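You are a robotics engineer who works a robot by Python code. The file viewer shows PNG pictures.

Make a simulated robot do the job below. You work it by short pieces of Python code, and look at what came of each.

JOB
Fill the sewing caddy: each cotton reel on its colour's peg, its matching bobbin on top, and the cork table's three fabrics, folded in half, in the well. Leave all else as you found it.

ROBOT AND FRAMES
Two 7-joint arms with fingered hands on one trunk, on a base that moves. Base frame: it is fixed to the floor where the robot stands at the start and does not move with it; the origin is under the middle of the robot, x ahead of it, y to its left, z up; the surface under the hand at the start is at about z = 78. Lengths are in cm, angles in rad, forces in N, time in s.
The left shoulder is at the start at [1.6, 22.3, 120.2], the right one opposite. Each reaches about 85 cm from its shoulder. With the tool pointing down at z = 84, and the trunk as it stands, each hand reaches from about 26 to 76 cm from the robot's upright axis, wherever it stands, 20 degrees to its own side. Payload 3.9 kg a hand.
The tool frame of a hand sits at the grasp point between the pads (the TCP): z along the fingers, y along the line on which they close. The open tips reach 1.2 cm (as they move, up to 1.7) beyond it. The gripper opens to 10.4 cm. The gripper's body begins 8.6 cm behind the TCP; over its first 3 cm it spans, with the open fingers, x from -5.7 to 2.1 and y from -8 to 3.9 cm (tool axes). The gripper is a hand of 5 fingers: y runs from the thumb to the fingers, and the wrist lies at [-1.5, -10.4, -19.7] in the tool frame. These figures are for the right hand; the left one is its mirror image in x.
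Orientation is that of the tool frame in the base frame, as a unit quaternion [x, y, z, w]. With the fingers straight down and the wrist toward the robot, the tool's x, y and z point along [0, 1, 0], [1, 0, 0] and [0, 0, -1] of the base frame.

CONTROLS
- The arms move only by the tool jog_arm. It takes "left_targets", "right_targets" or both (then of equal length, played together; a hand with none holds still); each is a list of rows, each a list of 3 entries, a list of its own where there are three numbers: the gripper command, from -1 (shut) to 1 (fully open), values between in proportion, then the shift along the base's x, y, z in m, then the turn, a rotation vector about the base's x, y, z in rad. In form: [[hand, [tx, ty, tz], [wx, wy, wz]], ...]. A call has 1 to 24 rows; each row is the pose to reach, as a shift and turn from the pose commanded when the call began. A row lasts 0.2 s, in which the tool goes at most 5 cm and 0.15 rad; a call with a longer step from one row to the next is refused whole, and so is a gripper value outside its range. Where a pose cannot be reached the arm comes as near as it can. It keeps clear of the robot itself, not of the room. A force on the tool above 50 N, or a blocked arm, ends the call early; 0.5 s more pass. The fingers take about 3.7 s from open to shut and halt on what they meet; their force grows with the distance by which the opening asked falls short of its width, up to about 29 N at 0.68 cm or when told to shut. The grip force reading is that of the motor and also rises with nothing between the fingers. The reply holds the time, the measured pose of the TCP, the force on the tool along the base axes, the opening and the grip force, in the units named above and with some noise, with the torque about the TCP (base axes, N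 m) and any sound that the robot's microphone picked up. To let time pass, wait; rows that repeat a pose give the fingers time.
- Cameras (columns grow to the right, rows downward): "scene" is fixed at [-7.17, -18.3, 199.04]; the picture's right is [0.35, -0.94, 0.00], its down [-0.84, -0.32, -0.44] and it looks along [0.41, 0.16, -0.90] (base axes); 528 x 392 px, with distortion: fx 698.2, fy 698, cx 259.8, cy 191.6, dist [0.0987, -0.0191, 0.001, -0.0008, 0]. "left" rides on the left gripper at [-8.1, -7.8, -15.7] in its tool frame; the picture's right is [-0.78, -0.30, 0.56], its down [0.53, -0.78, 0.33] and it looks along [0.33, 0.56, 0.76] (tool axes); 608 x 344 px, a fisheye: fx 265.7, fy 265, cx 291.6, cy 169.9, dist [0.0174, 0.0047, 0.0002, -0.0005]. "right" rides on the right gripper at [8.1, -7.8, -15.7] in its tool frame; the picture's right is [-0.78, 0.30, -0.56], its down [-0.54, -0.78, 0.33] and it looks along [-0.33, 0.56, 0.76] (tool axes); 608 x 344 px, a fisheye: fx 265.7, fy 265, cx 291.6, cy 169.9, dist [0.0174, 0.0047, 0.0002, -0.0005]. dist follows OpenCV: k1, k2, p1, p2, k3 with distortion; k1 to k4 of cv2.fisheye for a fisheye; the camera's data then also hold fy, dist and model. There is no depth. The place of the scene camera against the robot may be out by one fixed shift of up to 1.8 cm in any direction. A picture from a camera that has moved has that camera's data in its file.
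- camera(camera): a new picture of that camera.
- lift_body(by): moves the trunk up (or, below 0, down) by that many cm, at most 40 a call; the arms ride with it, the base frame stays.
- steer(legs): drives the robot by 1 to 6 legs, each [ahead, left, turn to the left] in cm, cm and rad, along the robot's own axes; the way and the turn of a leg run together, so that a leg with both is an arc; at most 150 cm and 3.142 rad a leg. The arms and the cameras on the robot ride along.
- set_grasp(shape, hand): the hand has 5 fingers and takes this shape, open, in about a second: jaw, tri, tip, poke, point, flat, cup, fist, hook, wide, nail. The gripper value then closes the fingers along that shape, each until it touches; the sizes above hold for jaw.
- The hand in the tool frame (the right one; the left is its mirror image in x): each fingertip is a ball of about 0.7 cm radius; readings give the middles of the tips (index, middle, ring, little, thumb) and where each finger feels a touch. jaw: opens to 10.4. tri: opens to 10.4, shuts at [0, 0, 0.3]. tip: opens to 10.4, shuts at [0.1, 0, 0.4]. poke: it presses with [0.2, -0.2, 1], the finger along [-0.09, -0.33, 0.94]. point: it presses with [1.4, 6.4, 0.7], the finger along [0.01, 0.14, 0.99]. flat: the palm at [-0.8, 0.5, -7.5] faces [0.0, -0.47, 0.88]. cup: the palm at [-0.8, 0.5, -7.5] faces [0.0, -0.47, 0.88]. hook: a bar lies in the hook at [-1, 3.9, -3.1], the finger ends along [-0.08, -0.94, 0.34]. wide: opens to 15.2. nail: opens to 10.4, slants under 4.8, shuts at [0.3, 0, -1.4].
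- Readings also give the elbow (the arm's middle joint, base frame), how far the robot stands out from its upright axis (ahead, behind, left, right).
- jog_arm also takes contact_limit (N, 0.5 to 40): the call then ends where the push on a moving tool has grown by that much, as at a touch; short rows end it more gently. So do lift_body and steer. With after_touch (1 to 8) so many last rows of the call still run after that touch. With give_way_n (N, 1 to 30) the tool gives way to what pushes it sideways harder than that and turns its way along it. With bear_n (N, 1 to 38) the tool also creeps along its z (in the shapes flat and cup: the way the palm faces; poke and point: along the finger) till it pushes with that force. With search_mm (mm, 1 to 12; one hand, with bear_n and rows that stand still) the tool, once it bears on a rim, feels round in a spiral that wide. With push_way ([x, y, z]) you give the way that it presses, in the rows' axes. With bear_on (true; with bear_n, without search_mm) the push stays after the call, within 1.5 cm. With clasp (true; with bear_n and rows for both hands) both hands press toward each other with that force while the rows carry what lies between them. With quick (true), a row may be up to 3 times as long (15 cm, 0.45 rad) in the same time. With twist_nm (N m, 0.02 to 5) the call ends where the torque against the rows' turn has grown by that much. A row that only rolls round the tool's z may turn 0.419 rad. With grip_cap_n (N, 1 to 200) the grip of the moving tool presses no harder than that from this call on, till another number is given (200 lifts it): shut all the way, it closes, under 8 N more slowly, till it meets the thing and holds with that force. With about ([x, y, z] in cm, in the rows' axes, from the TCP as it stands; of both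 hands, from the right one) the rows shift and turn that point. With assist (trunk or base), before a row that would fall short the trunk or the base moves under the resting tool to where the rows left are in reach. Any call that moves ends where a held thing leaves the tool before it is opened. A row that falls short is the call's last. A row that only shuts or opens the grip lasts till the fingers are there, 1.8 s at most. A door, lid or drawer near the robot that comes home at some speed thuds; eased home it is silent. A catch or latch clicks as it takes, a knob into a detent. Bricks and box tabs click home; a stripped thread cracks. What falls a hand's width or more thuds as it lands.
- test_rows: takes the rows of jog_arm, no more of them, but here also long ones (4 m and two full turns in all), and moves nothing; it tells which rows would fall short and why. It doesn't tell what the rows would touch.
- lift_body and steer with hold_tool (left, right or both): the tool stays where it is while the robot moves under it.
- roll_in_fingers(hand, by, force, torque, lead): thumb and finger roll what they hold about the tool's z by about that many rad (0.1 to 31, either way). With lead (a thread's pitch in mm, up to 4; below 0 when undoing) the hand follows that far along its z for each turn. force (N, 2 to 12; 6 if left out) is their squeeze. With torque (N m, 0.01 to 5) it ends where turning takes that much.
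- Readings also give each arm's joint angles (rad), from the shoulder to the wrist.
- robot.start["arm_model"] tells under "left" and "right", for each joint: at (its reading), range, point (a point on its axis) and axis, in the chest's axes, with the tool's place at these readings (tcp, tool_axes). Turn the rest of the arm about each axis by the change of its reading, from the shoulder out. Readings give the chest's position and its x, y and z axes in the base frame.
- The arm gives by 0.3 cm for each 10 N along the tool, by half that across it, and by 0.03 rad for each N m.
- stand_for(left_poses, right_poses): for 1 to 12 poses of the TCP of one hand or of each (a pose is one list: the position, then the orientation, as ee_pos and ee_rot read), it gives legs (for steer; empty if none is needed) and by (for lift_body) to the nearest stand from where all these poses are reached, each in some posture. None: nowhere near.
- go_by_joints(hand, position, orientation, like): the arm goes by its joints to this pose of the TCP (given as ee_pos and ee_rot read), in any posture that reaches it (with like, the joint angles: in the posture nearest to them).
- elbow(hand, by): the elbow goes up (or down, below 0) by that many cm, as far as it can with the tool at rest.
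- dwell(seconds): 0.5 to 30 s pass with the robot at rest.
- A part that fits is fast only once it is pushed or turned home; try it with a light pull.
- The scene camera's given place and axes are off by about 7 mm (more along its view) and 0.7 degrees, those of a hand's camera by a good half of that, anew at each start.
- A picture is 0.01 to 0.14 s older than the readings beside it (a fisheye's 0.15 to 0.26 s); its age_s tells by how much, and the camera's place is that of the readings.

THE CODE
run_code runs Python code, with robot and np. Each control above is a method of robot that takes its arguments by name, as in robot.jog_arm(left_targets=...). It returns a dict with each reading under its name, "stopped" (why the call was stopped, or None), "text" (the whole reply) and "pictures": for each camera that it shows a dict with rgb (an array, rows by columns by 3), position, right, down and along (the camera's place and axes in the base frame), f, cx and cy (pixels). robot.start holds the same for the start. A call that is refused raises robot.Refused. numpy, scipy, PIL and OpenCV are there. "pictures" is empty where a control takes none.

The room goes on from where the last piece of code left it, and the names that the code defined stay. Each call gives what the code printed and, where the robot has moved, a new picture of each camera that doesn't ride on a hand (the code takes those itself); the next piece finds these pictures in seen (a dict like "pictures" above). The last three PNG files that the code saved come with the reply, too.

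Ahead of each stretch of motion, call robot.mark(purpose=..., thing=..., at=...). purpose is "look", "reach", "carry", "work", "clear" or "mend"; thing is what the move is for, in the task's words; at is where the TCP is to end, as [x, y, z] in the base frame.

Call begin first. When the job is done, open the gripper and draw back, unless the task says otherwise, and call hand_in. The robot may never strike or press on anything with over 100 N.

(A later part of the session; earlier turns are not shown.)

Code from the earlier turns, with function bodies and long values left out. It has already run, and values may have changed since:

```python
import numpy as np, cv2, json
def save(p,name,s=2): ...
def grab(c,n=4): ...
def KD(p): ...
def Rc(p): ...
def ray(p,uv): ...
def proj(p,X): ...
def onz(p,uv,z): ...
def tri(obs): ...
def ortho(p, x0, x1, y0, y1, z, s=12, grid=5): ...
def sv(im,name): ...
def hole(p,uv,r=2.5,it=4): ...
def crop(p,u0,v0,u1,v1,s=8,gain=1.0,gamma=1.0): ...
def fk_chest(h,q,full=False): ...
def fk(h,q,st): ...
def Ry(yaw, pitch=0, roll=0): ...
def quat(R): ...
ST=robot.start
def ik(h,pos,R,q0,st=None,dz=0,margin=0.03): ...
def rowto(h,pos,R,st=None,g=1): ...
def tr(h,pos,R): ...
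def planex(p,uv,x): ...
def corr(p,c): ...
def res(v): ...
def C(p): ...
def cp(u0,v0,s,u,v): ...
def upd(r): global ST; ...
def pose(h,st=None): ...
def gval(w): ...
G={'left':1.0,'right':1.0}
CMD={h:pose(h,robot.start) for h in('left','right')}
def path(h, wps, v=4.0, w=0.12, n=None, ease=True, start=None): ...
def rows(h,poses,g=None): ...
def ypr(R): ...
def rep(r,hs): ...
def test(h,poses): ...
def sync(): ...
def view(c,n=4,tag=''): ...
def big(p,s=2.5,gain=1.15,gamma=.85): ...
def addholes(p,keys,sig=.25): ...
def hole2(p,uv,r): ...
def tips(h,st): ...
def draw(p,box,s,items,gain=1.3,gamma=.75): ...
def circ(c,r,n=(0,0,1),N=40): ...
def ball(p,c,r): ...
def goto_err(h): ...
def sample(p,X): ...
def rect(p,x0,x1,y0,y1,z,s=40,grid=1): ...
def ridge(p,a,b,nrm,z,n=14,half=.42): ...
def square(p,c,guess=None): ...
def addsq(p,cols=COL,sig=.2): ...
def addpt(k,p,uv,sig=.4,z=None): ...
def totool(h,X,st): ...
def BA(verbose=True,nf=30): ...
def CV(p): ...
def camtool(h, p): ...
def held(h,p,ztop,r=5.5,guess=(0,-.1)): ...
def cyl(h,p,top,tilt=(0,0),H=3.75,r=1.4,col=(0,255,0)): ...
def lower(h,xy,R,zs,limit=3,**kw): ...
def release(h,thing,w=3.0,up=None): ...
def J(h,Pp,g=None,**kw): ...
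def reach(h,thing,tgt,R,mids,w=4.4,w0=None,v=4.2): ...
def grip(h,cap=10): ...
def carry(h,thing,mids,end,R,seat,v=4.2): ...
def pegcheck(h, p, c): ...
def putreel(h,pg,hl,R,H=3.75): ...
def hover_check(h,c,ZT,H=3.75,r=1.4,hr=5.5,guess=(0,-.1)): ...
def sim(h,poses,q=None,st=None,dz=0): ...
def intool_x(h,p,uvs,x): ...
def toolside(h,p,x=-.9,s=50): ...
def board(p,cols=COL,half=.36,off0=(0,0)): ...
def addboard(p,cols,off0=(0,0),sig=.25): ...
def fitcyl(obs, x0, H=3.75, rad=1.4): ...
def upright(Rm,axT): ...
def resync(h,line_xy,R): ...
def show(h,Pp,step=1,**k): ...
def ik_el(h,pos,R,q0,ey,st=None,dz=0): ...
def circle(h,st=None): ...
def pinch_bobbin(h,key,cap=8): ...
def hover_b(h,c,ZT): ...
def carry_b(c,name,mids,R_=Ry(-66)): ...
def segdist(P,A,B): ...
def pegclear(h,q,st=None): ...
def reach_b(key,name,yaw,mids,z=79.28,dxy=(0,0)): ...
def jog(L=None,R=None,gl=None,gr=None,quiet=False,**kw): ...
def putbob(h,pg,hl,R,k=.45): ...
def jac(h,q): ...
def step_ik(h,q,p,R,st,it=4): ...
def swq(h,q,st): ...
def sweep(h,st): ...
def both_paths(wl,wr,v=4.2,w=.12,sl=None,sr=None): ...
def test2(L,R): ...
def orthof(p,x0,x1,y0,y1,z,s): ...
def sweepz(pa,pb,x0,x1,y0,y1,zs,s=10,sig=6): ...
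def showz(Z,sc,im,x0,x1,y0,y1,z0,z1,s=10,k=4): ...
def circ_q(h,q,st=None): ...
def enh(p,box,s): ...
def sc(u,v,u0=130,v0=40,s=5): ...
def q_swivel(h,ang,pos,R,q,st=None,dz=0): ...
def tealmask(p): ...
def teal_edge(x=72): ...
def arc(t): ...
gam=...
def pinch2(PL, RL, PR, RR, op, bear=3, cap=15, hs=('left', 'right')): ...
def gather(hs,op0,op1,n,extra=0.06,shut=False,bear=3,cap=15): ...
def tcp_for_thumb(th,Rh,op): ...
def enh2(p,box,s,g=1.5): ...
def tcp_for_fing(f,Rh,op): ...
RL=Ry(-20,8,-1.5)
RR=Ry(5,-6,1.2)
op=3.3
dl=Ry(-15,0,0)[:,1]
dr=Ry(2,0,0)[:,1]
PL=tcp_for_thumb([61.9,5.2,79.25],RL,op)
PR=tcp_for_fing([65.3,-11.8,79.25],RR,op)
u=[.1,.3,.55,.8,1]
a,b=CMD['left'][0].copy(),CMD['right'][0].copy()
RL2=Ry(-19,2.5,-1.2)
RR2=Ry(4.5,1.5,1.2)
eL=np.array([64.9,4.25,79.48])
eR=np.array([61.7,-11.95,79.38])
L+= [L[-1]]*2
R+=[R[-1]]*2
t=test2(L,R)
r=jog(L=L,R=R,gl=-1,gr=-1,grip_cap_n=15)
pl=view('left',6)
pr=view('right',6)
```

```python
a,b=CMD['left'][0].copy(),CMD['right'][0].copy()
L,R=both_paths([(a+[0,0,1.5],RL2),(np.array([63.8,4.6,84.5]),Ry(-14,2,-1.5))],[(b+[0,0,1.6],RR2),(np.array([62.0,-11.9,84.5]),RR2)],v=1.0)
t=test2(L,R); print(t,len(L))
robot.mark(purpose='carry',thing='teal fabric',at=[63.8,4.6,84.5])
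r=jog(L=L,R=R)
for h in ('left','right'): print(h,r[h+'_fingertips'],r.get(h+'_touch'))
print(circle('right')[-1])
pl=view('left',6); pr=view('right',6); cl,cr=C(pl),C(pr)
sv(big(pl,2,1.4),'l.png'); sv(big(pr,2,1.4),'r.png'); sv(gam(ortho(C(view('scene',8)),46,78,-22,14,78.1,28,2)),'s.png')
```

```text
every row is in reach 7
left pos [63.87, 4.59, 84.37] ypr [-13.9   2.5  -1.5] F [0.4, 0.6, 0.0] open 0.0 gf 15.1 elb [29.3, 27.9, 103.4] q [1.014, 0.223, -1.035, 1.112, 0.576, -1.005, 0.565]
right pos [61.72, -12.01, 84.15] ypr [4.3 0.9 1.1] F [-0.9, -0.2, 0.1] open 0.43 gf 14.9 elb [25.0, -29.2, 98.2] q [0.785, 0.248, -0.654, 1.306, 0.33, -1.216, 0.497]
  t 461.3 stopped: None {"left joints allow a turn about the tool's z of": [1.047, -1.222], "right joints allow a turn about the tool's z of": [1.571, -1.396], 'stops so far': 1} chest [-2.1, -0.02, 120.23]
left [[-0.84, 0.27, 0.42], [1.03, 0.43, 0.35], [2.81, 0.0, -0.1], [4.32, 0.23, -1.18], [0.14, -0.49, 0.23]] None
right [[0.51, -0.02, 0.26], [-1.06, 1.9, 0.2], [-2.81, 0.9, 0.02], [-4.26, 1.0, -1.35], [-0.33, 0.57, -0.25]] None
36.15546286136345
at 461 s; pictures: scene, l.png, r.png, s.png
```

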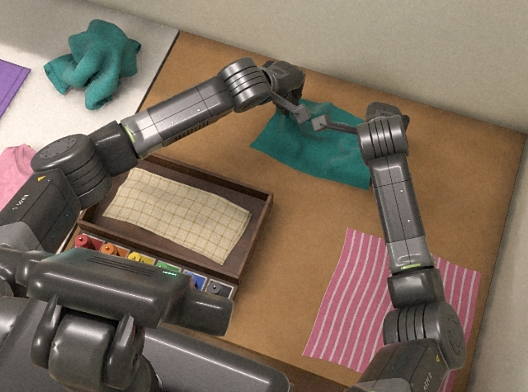

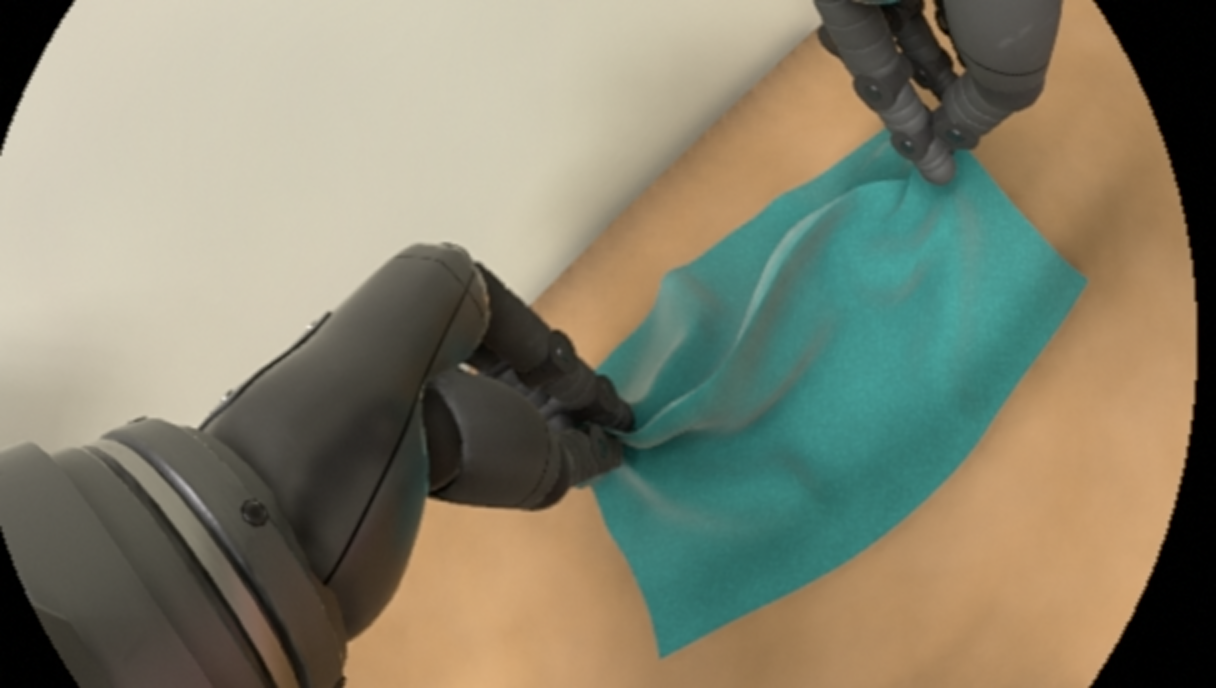

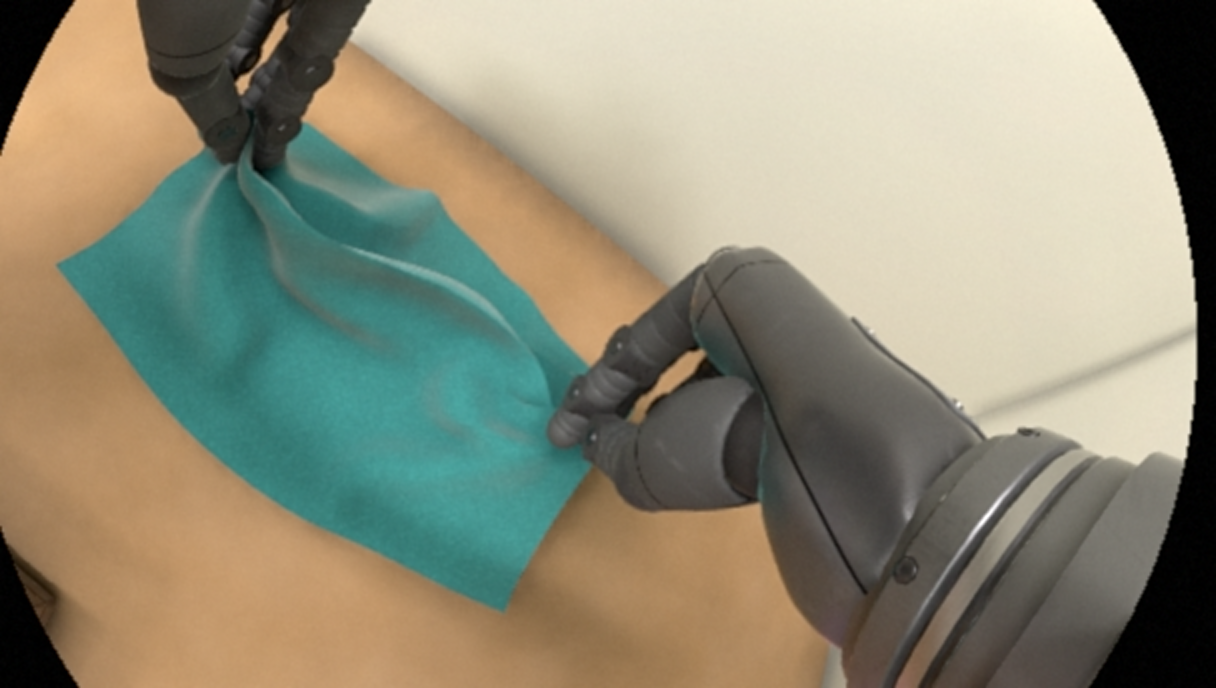

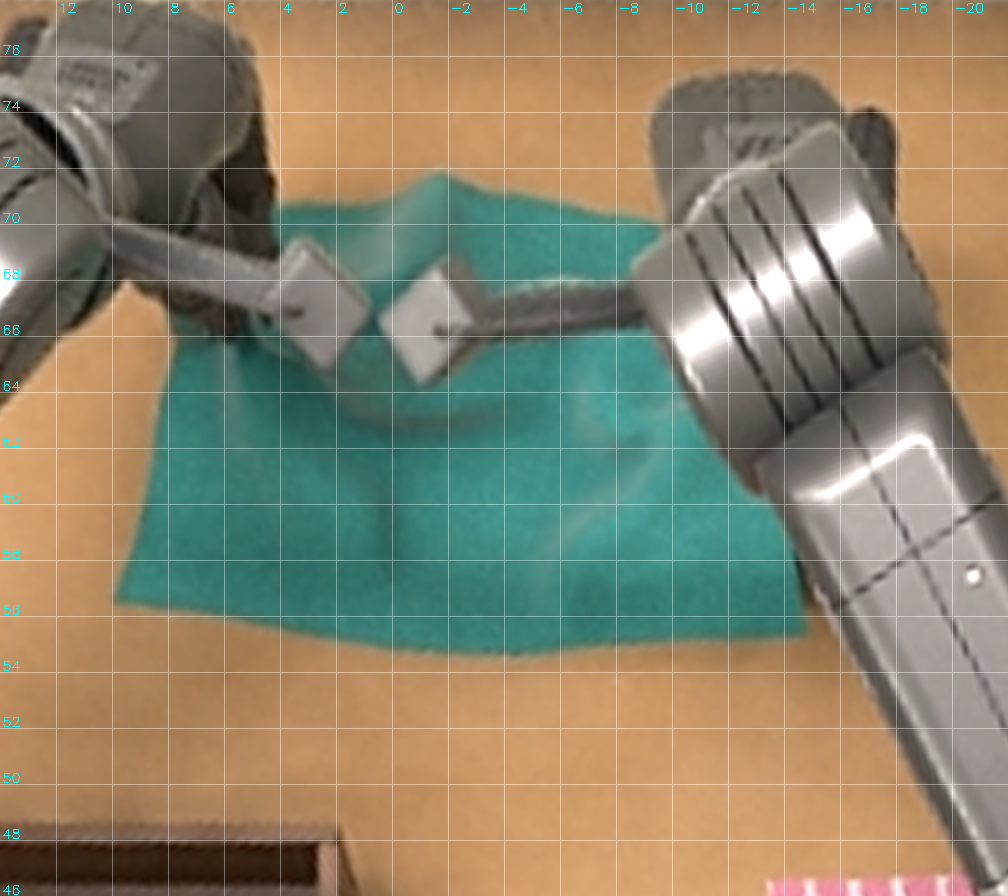

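```python
RL3=Ry(-8,2,-2); RR3=Ry(6,1.5,2)
L,R=both_paths([(np.array([62.6,8.0,88.3]),RL3)],[(np.array([62.4,-10.6,88.3]),RR3)],v=1.3)
t=test2(L,R); print(t,len(L)); show('right',R,2)
robot.mark(purpose='carry',thing='teal fabric',at=[62.6,8,88.3])
r=jog(L=L,R=R)
print(circle('right')[-1])
pl=view('left',6); pr=view('right',6); cl,cr=C(pl),C(pr)
sv(big(pl,2,1.4),'l.png'); sv(big(pr,2,1.4),'r.png'); sv(gam(ortho(C(view('scene',8)),46,78,-22,14,78.1,28,2)),'s.png')
```

```text
every row is in reach 6
every row is in reach err 0.0 min y -29.1 min z 98.3 [[25.0, -29.0, 98.0], [26.0, -29.0, 99.0], [26.0, -29.0, 99.0]] [ 0.85  0.23 -0.64  1.33  0.37 -1.28  0.47]
left pos [62.57, 7.99, 88.21] ypr [-8.1  2.3 -1.9] F [0.2, 0.3, 0.3] open 0.0 gf 14.7 elb [28.7, 31.4, 104.1] q [1.023, 0.333, -1.011, 1.304, 0.562, -1.152, 0.691]
right pos [62.13, -10.71, 87.97] ypr [5.7 1.  1.8] F [-0.9, -0.4, 0.0] open 0.43 gf 15.0 elb [26.2, -28.7, 99.4] q [0.841, 0.232, -0.642, 1.333, 0.365, -1.29, 0.476]
  t 462.9 stopped: None {"left joints allow a turn about the tool's z of": [1.396, -1.571], "right joints allow a turn about the tool's z of": [1.571, -1.396], 'stops so far': 1} chest [-2.1, 0.01, 120.23]
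35.45875717729075
at 467 s; pictures: scene, l.png, r.png, s.png
```

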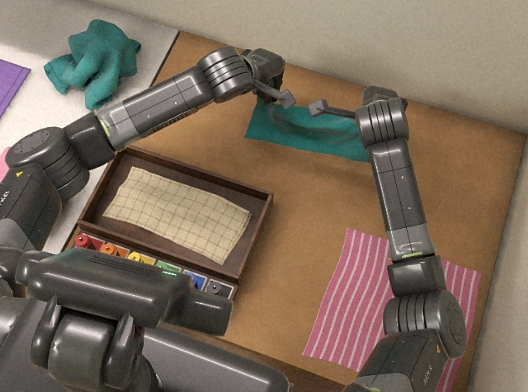

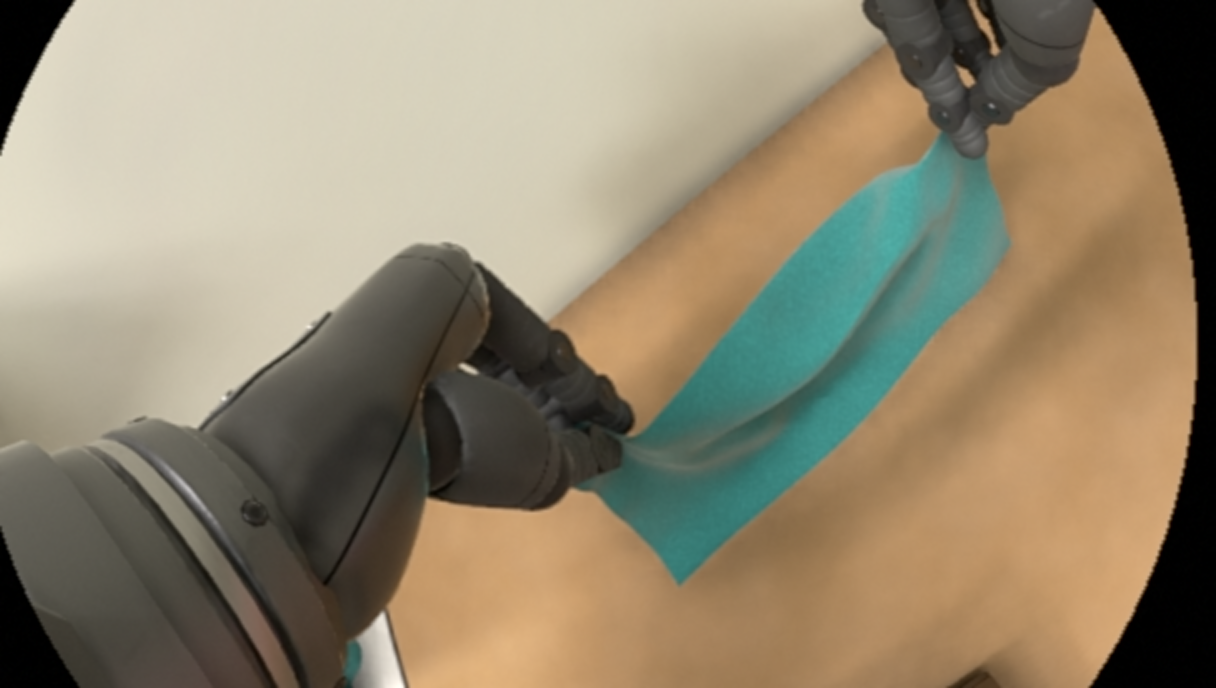

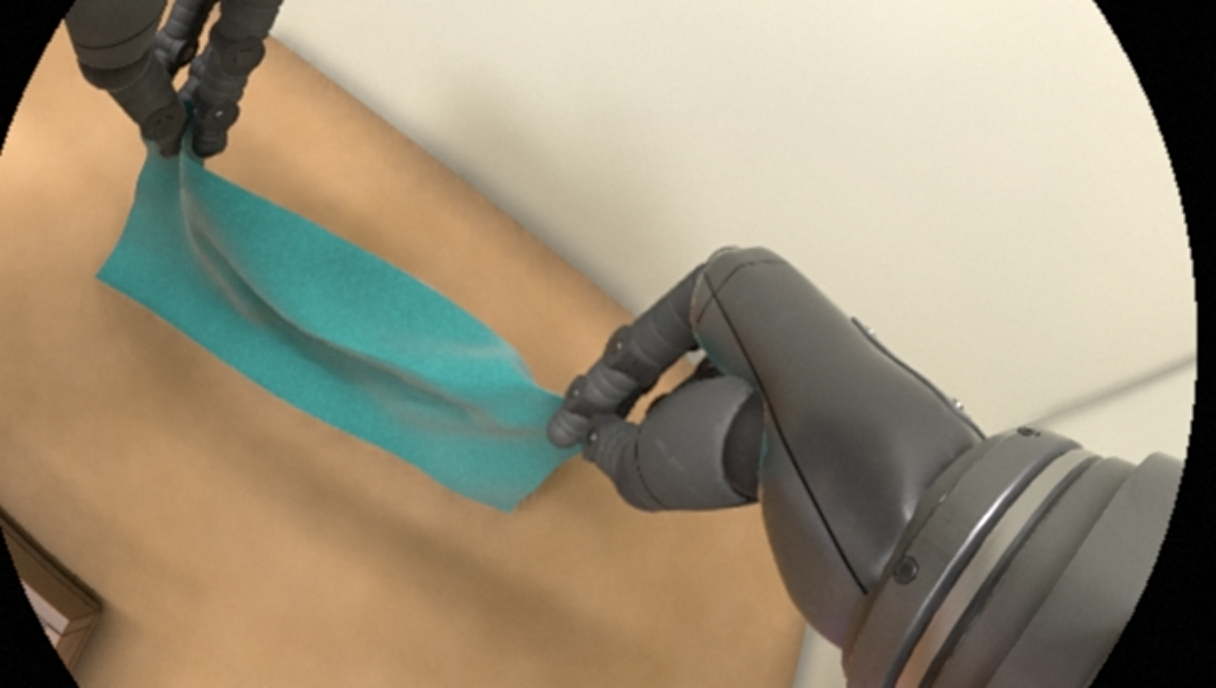

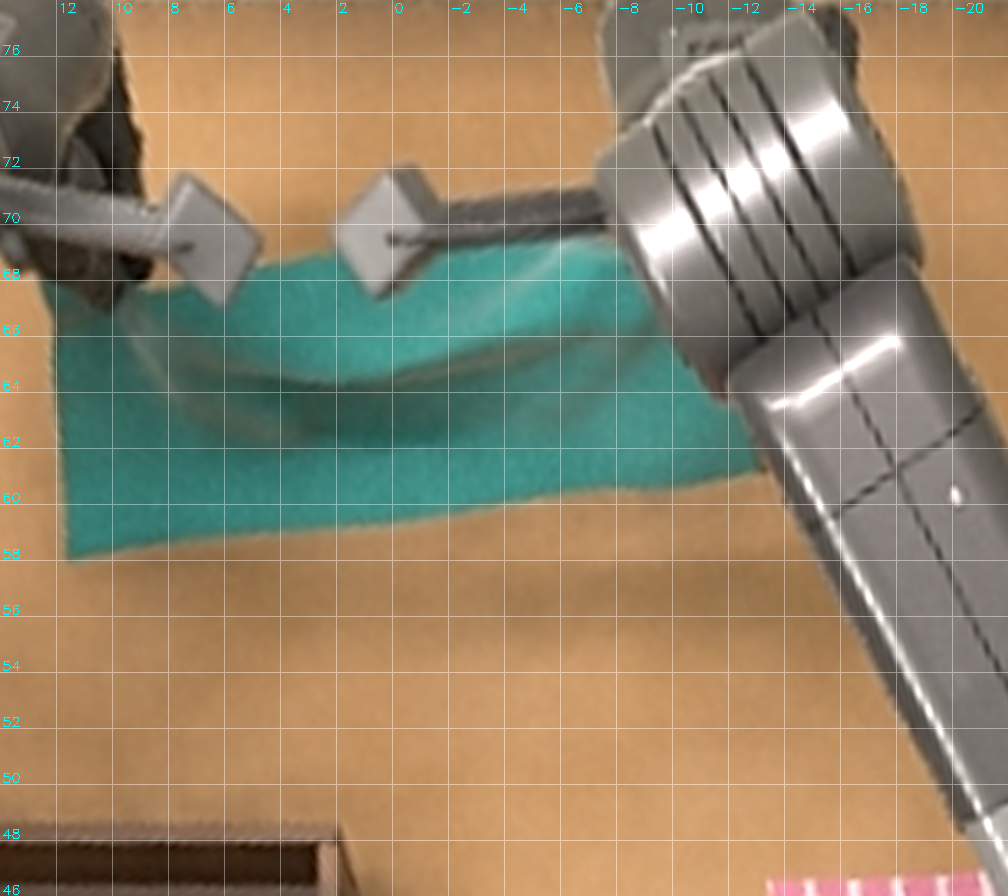

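```python
RL3=Ry(-6,2,-2); RR3=Ry(6,1.5,2)
L,R=both_paths([((61.5,10.5,93),RL3),((56,19.2,97),RL3)],[((61.5,-8.6,93),RR3),((56,0,97),RR3)],v=2.6)
t=test2(L,R); print(t,len(L)); show('right',R,2)
robot.mark(purpose='carry',thing='teal fabric',at=[56,19.2,97])
r=jog(L=L,R=R)
print(circle('right')[-1])
pl=view('left',6); pr=view('right',6); cl,cr=C(pl),C(pr); ps=view('scene',8); cs=C(ps)
sv(big(pl,2,1.4),'l.png'); sv(big(pr,2,1.4),'r.png'); sv(crop(ps,170,60,350,180,6,1.4,.9),'s.png')
```

```text
every row is in reach 8
every row is in reach err 0.0 min y -28.5 min z 99.9 [[27.0, -28.0, 100.0], [28.0, -28.0, 101.0], [28.0, -26.0, 101.0], [28.0, -24.0, 101.0]] [ 0.92  0.07 -0.73  1.56  0.28 -1.63  0.68]
left pos [56.01, 19.16, 96.92] ypr [-6.2  2.2 -2. ] F [0.2, 0.2, 0.2] open 0.0 gf 15.0 elb [24.0, 42.3, 106.9] q [1.009, 0.702, -0.873, 1.752, 0.754, -1.361, 0.698]
right pos [55.69, 0.02, 96.66] ypr [6.1 0.8 2. ] F [-0.4, -0.8, 0.6] open 0.43 gf 15.2 elb [28.8, -24.5, 101.8] q [0.955, 0.11, -0.787, 1.567, 0.34, -1.616, 0.73]
  t 470.0 stopped: None {"left joints allow a turn about the tool's z of": [2.443, -2.793], "right joints allow a turn about the tool's z of": [0.873, -2.094], 'stops so far': 1} chest [-2.15, 0.12, 120.2]
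38.12315877734749
at 471 s; pictures: scene, l.png, r.png, s.png
```

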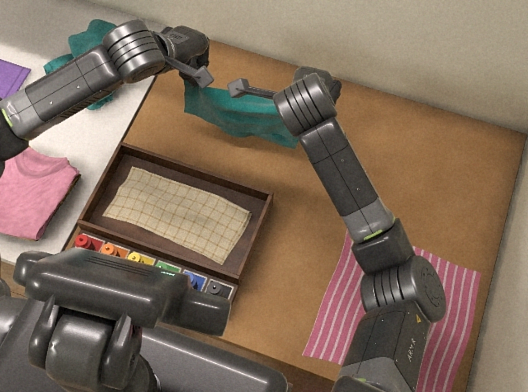

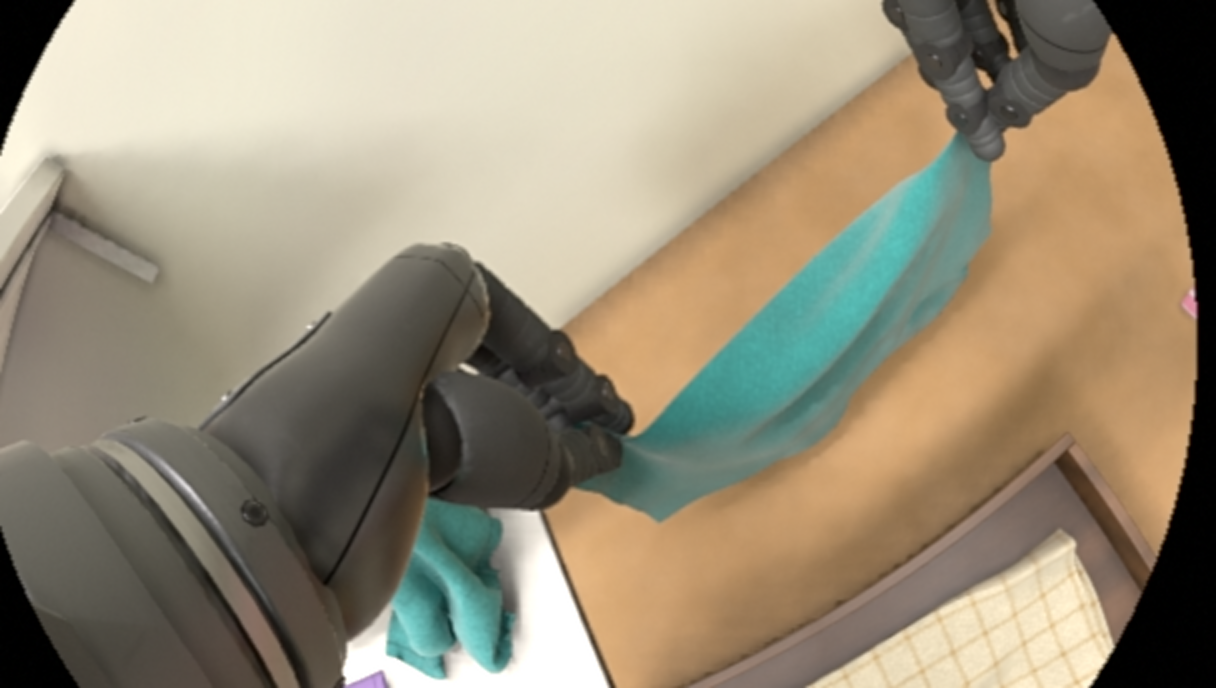

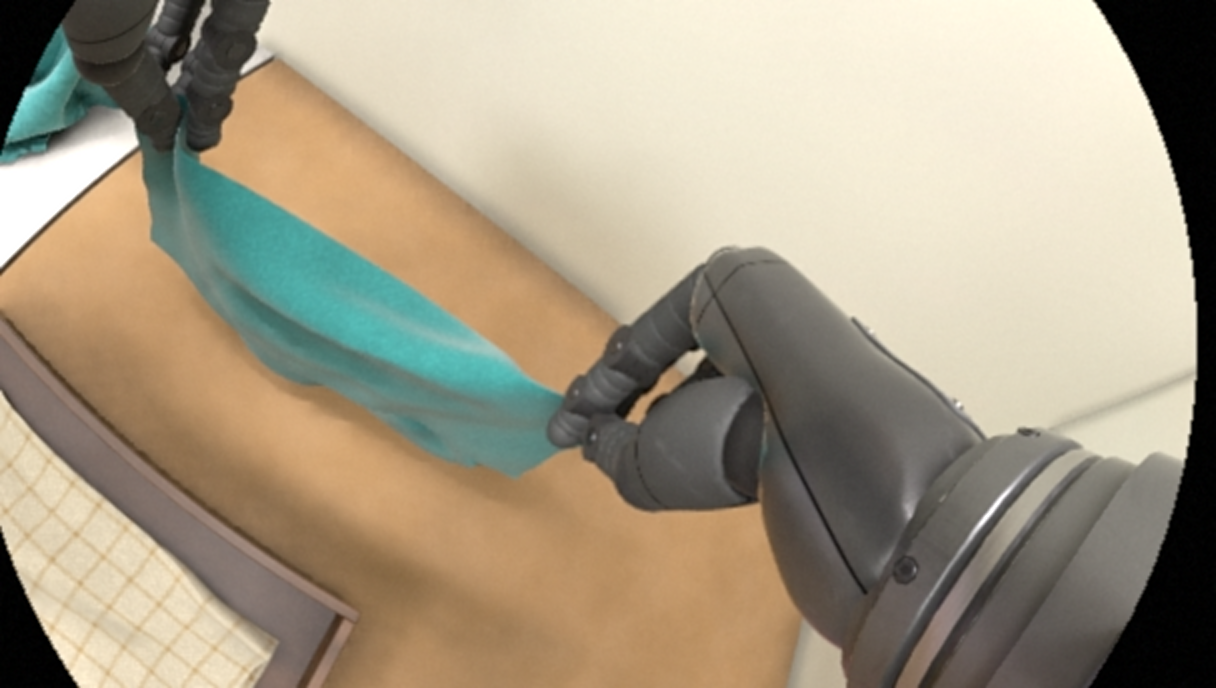

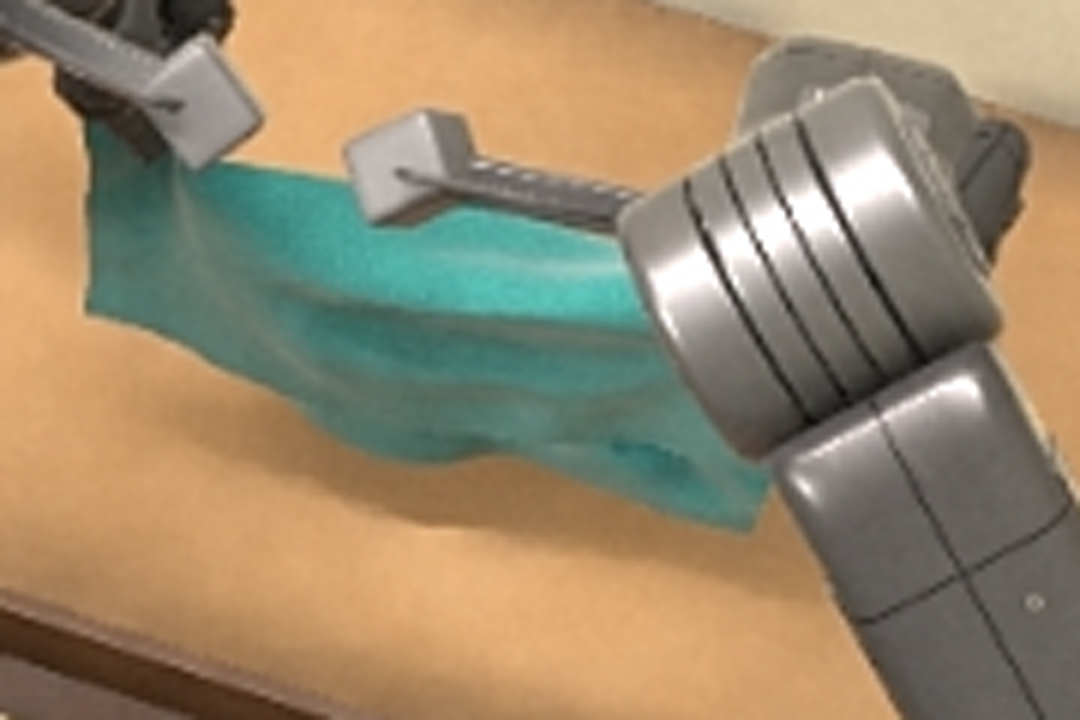

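```python
print('NL',tri([(cl,(660/2,521/2)),(cr,(151/2,238/2)),(cs,cp(170,60,6,85,313))]))
print('NR',tri([(cl,(990/2,235/2)),(cr,(517/2,478/2))]))
print('FR',tri([(cl,(968/2,273/2)),(cr,(473/2,467/2)),(cs,cp(170,60,6,752,531))]))
sv(enh2(pl,(400,60,520,210),6,1.4),'l.png'); sv(enh2(pr,(140,150,300,260),6,1.4),'r.png')
```

```text
NL (array([55.43175024, 22.52799921, 85.05858301]), [array([-0.6,  0.8]), array([ 0.3, -0.2]), array([0.5, 0.2])])
NR (array([56.99662867, -2.26439894, 85.50604422]), [array([-0.3, -0.4]), array([-0.3,  0.4])])
FR (array([56.27717373,  0.11339552, 84.37093275]), [array([0.7, 2.3]), array([-1.9,  1.5]), array([ 1.8, -2.3])])
at 471 s; pictures: l.png, r.png
```

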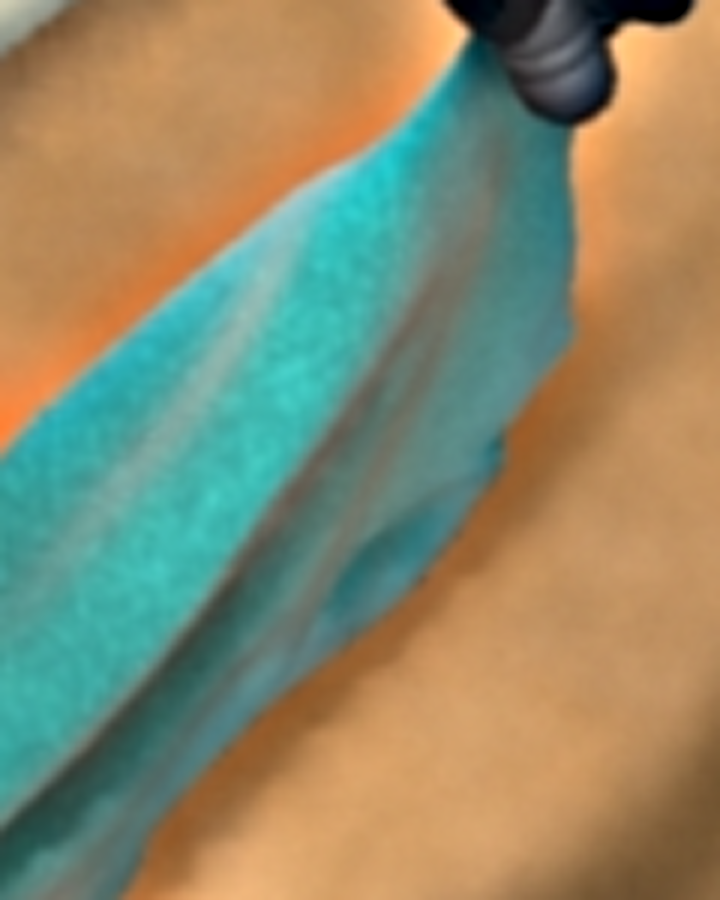

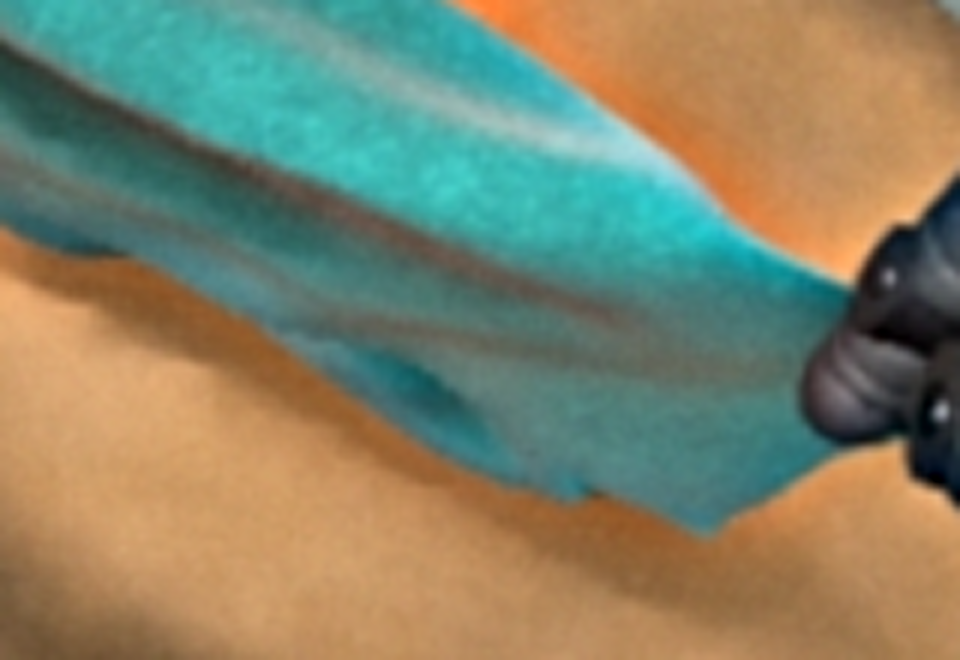

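```python
Rt=Ry(-5,-4,-2.5); Re=Ry(-4,3,-2); Rre=Ry(6,3,2)
wl=[((49,24.8,98),Ry(-6,0,-2)),((39,26.2,97.3),Rt),((33.8,26.2,95.3),Rt),((32.3,26.2,92.3),Rt),((32.3,26.2,90.3),Rt),((33.9,26.2,87.6),Rt),((37.3,26.2,84.6),Ry(-4,-1,-2)),((40.8,26.1,82.6),Re)]
wr=[((48.7,5.7,98.2),RR3),((38.5,7.1,97.6),RR3),((32.8,7.1,95.6),RR3),((31.2,7.1,92.6),RR3),((31.3,7.1,90.5),RR3),((33.2,7.1,87.8),RR3),((36.9,7.2,85.0),RR3),((40.4,7.4,83.2),Rre)]
L,R=both_paths(wl[:4],wr[:4],v=2.6); L2,R2=both_paths(wl[4:],wr[4:],v=1.6,sl=L[-1],sr=R[-1])
print(len(L),len(L2),test2(L,R)); t=test2(L+L2[:24-len(L)],R+R2[:24-len(L)]); print(t)
s1=sim('left',L+L2); s2=sim('right',R+R2)
print(min(pegclear('left',a[2]) for a in s1),min(pegclear('right',a[2]) for a in s2),[a[0].round(0).tolist() for a in s2[::3]])
if 'every row' in t:
    robot.mark(purpose='carry',thing='teal fabric',at=[40.8,26.1,82.6])
    r=jog(L=L,R=R)
    if not r['stopped'] and min(r['left_gripper_force'],r['right_gripper_force'])>10:
        pl0=view('left',2); r=jog(L=L2,R=R2)
    pl=view('left',6); pr=view('right',6); cl,cr=C(pl),C(pr)
    sv(big(pl,2,1.3),'l.png'); sv(big(pr,2,1.3),'r.png'); sv(gam(ortho(C(view('scene',8)),26,50,-1,35,80,28,2)),'s.png')
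```

```text
13 10 every row is in reach
every row is in reach
11.876873200841239 12.371361263120612 [[29.0, -24.0, 102.0], [28.0, -21.0, 101.0], [27.0, -20.0, 99.0], [30.0, -23.0, 103.0], [29.0, -24.0, 102.0], [28.0, -25.0, 101.0], [28.0, -26.0, 101.0], [28.0, -26.0, 101.0]]
left pos [32.36, 26.17, 92.24] ypr [-5.4 -3.4 -2.6] F [0.1, 0.2, 0.2] open 0.0 gf 14.8 elb [6.4, 54.3, 114.4] q [0.517, 1.388, -0.784, 2.492, 0.768, -1.176, 1.068]
right pos [30.96, 7.03, 92.19] ypr [6.1 0.9 1.9] F [-0.9, -0.9, 0.2] open 0.43 gf 14.7 elb [32.9, -24.1, 110.5] q [1.297, 0.115, -1.662, 2.169, 0.614, -1.824, 1.857]
  t 474.9 stopped: None {"left joints allow a turn about the tool's z of": [4.014, -0.175], "right joints allow a turn about the tool's z of": [1.047, -4.712], 'stops so far': 1} chest [-2.34, 0.21, 120.2]
left pos [40.89, 26.02, 82.51] ypr [-4.1  3.2 -1.9] F [0.1, 0.2, 0.0] open 0.0 gf 15.1 elb [9.1, 50.9, 106.0] q [0.428, 1.105, -0.881, 2.129, 0.414, -0.998, 1.019]
right pos [40.15, 7.32, 82.77] ypr [6.  2.4 2.1] F [-1.0, -1.1, 0.1] open 0.43 gf 15.0 elb [31.9, -25.8, 108.0] q [1.222, 0.166, -1.792, 1.813, 0.447, -1.44, 1.74]
  t 478.9 stopped: None {"left joints allow a turn about the tool's z of": [3.84, -1.222], "right joints allow a turn about the tool's z of": [1.745, -1.396], 'stops so far': 1} chest [-2.31, 0.2, 120.27]
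at 479 s; pictures: scene, l.png, r.png, s.png
```

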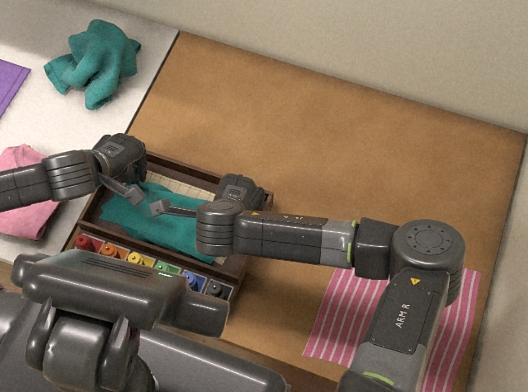

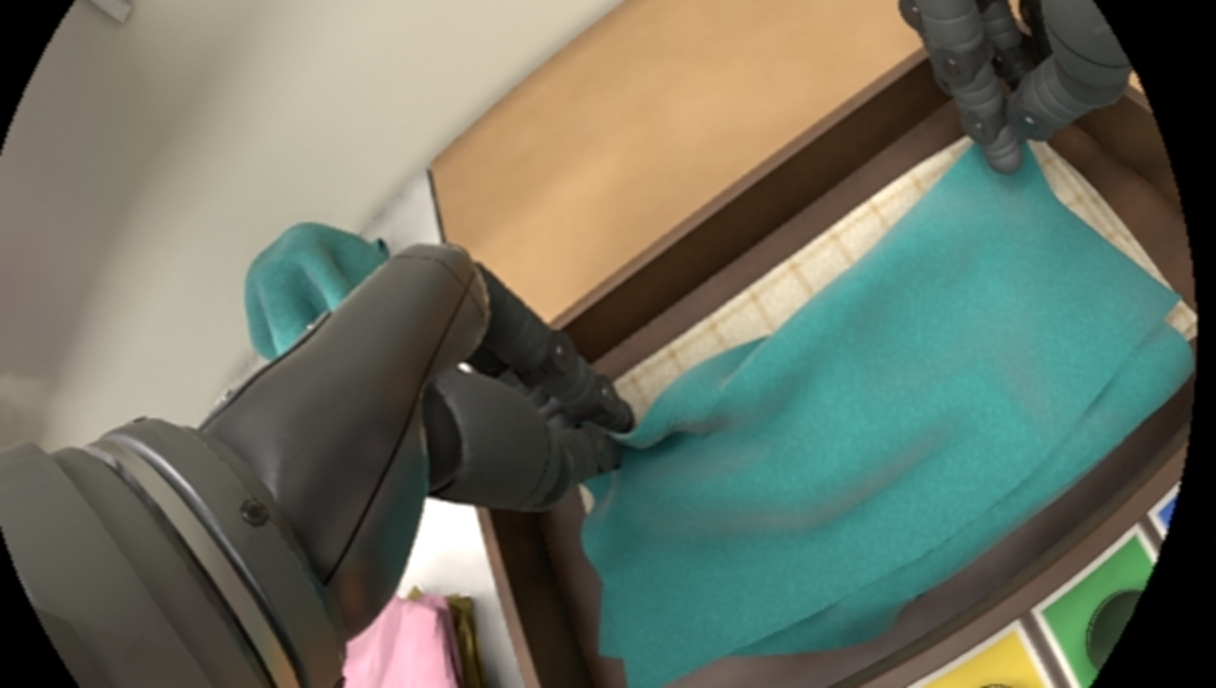

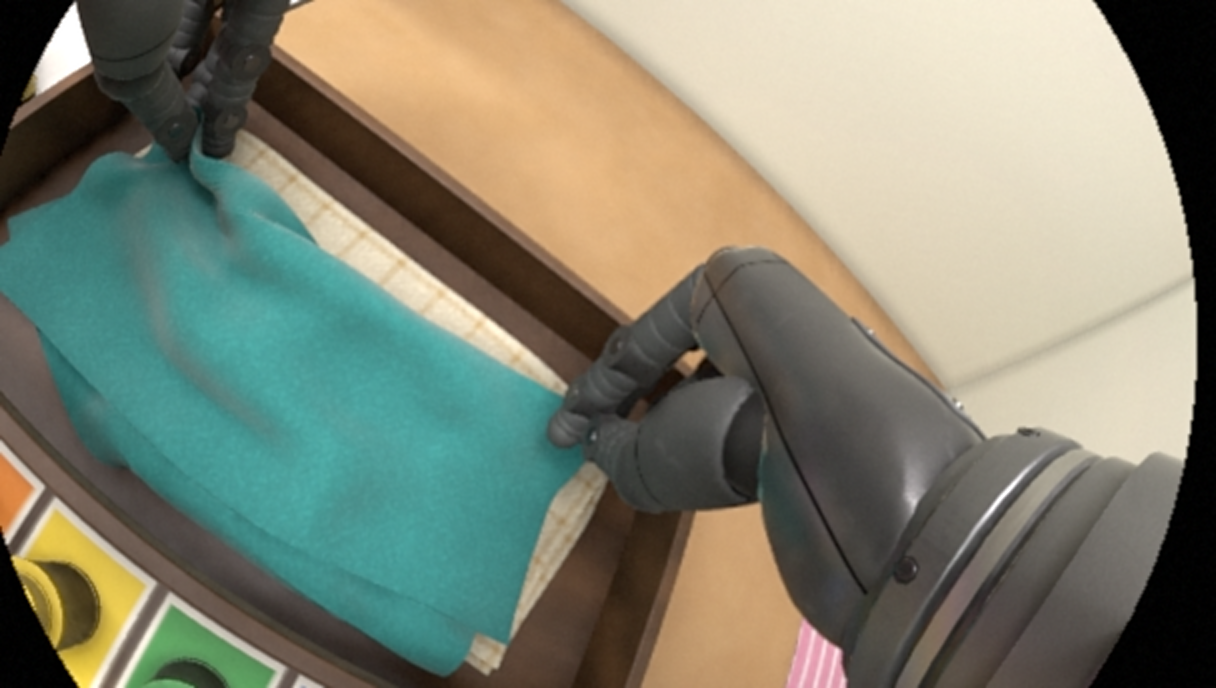

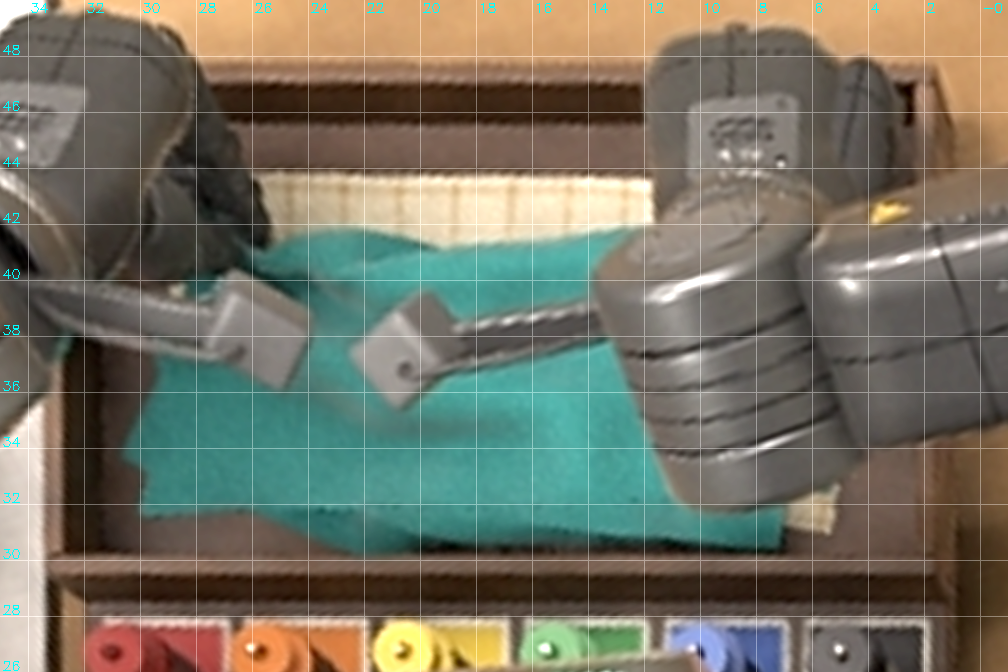

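```python
a,b=CMD['left'][0].copy(),CMD['right'][0].copy()
L,R=both_paths([((42.2,26.0,81.2),Ry(-4,6,-2))],[((40.7,7.7,81.3),Ry(6,5,2))],v=.7)
robot.mark(purpose='carry',thing='teal fabric',at=[42.2,26,81.2])
r=jog(L=L,R=R,contact_limit=5)
print(r.get('left_touch'),r.get('right_touch'))
pL,RL_=CMD['left']; pR,RR_=CMD['right']
offs=[(-.1,0),(-.3,.1),(-.4,.4),(-.3,1.0),(0,2.0),(.5,3.6),(.8,6.5),(.8,9.5),(.8,11.3)]
L=[(pL+[x,0,z],RL_) for x,z in offs]; R=[(pR+[x,0,z],RR_) for x,z in offs]
gs=[gval(o) for o in (1.4,2.0,2.5,3.0,3.4,3.6,3.6,3.6,3.6)]
robot.mark(purpose='clear',thing='teal fabric',at=L[-1][0].round(1).tolist())
r=jog(L=L,R=R,gl=gs,gr=gs); print(circle('right')[-1])
pl=view('left',6); pr=view('right',6); cl,cr=C(pl),C(pr)
sv(gam(ortho(cl,26,50,-1,35,80,28,2)),'l.png'); sv(gam(ortho(cr,26,50,-1,35,80,28,2)),'r.png'); sv(gam(ortho(C(view('scene',8)),26,50,-1,35,80,28,2)),'s.png')
```

```text
left pos [42.22, 25.9, 81.2] ypr [-4.4  6.2 -2.1] F [-0.3, 0.4, 2.1] open 0.0 gf 15.2 elb [9.1, 50.3, 104.9] q [0.4, 1.072, -0.881, 2.075, 0.332, -0.93, 1.033]
right pos [40.4, 7.66, 80.91] ypr [5.9 4.2 1.9] F [-0.6, -0.4, -0.2] open 0.43 gf 15.1 elb [31.4, -25.2, 106.8] q [1.185, 0.148, -1.822, 1.768, 0.374, -1.421, 1.761]
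  t 480.4 stopped: None {"left joints allow a turn about the tool's z of": [0.698, -2.094], "right joints allow a turn about the tool's z of": [1.745, -1.396], 'stops so far': 1} chest [-2.35, 0.19, 120.27]
None None
left pos [42.98, 25.9, 92.37] ypr [-4.   6.2 -2.1] F [0.1, 0.3, 0.1] open 3.66 gf 0.0 elb [10.8, 51.7, 108.9] q [0.606, 1.155, -0.787, 2.241, 0.628, -1.154, 0.96]
right pos [41.14, 7.67, 92.22] ypr [6.  4.2 1.9] F [-0.9, -0.4, 0.1] open 3.56 gf 0.0 elb [33.4, -25.9, 112.9] q [1.372, 0.169, -1.66, 1.92, 0.604, -1.573, 1.688]
  t 484.0 stopped: None {"left joints allow a turn about the tool's z of": [3.84, -1.92], "right joints allow a turn about the tool's z of": [1.571, -1.222], 'stops so far': 1} chest [-2.28, 0.2, 120.25]
84.52549976710439
at 484 s; pictures: scene, l.png, r.png, s.png
```

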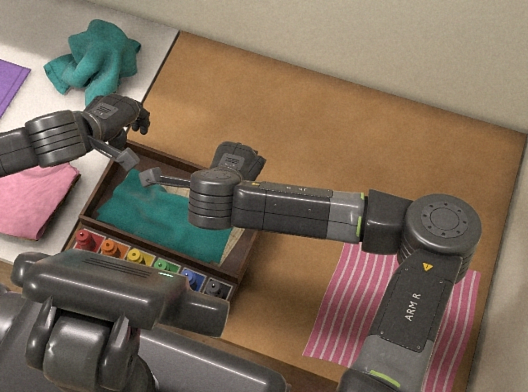

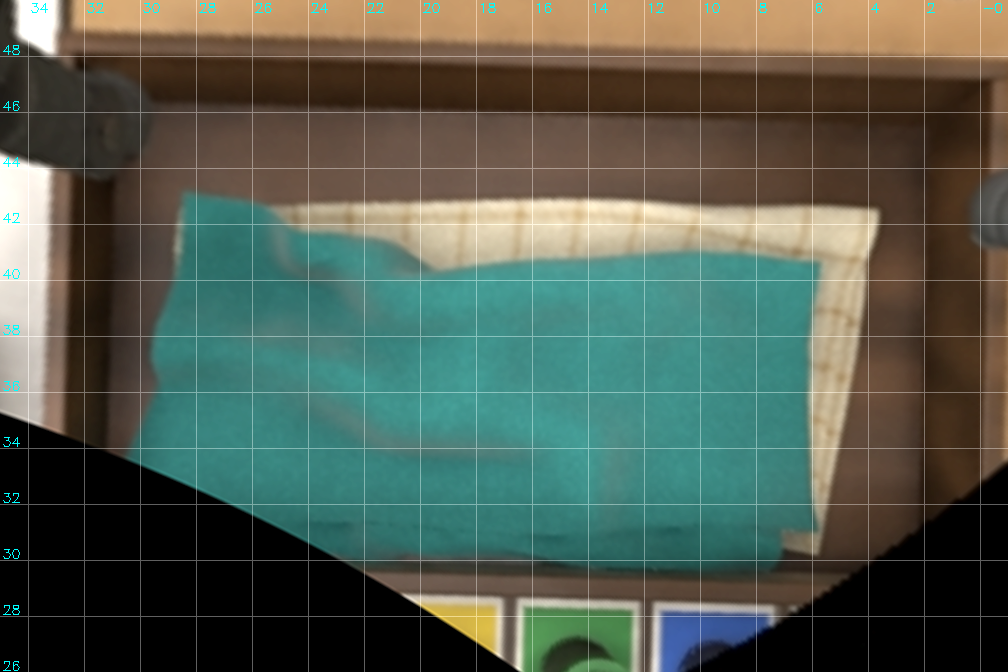

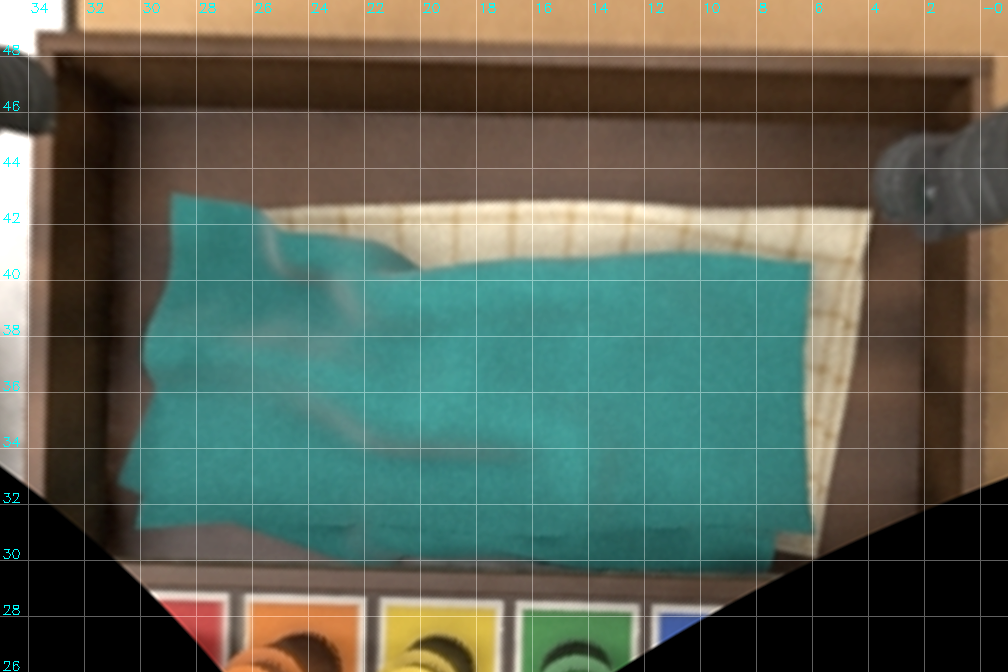

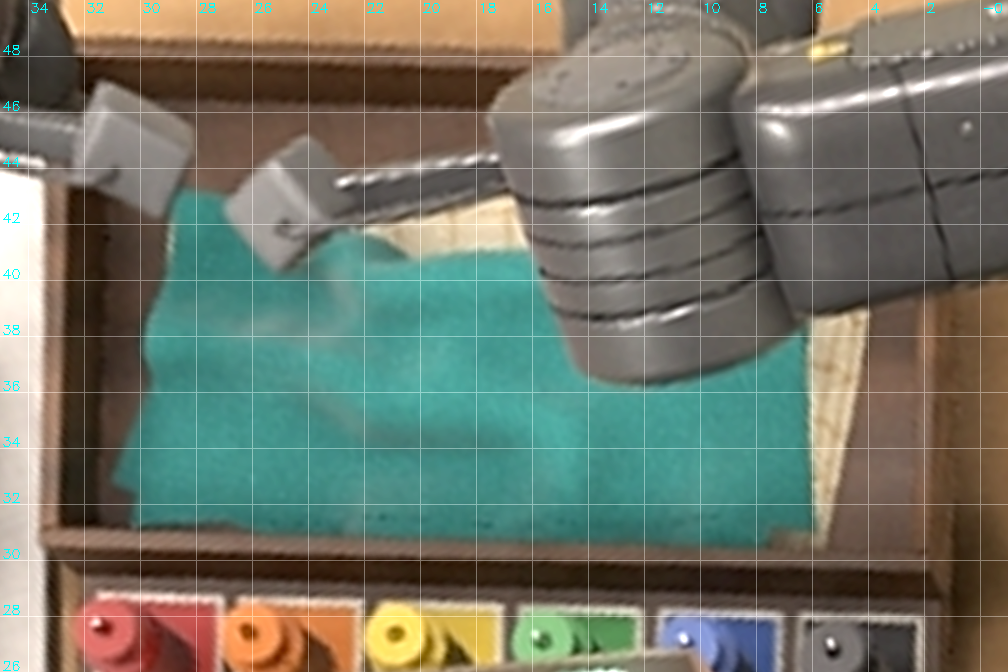

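```python
pl=view('left',10); pr=view('right',10); cl,cr=C(pl),C(pr); ps=view('scene',10); cs=C(ps)
sv(enh2(pl,(290,100,590,344),4,1.25),'l.png'); sv(enh2(pr,(10,110,300,344),4,1.25),'r.png'); sv(enh2(ps,(80,150,260,285),6,1.5),'s.png')
```

```text
at 484 s; pictures: l.png, r.png, s.png
```

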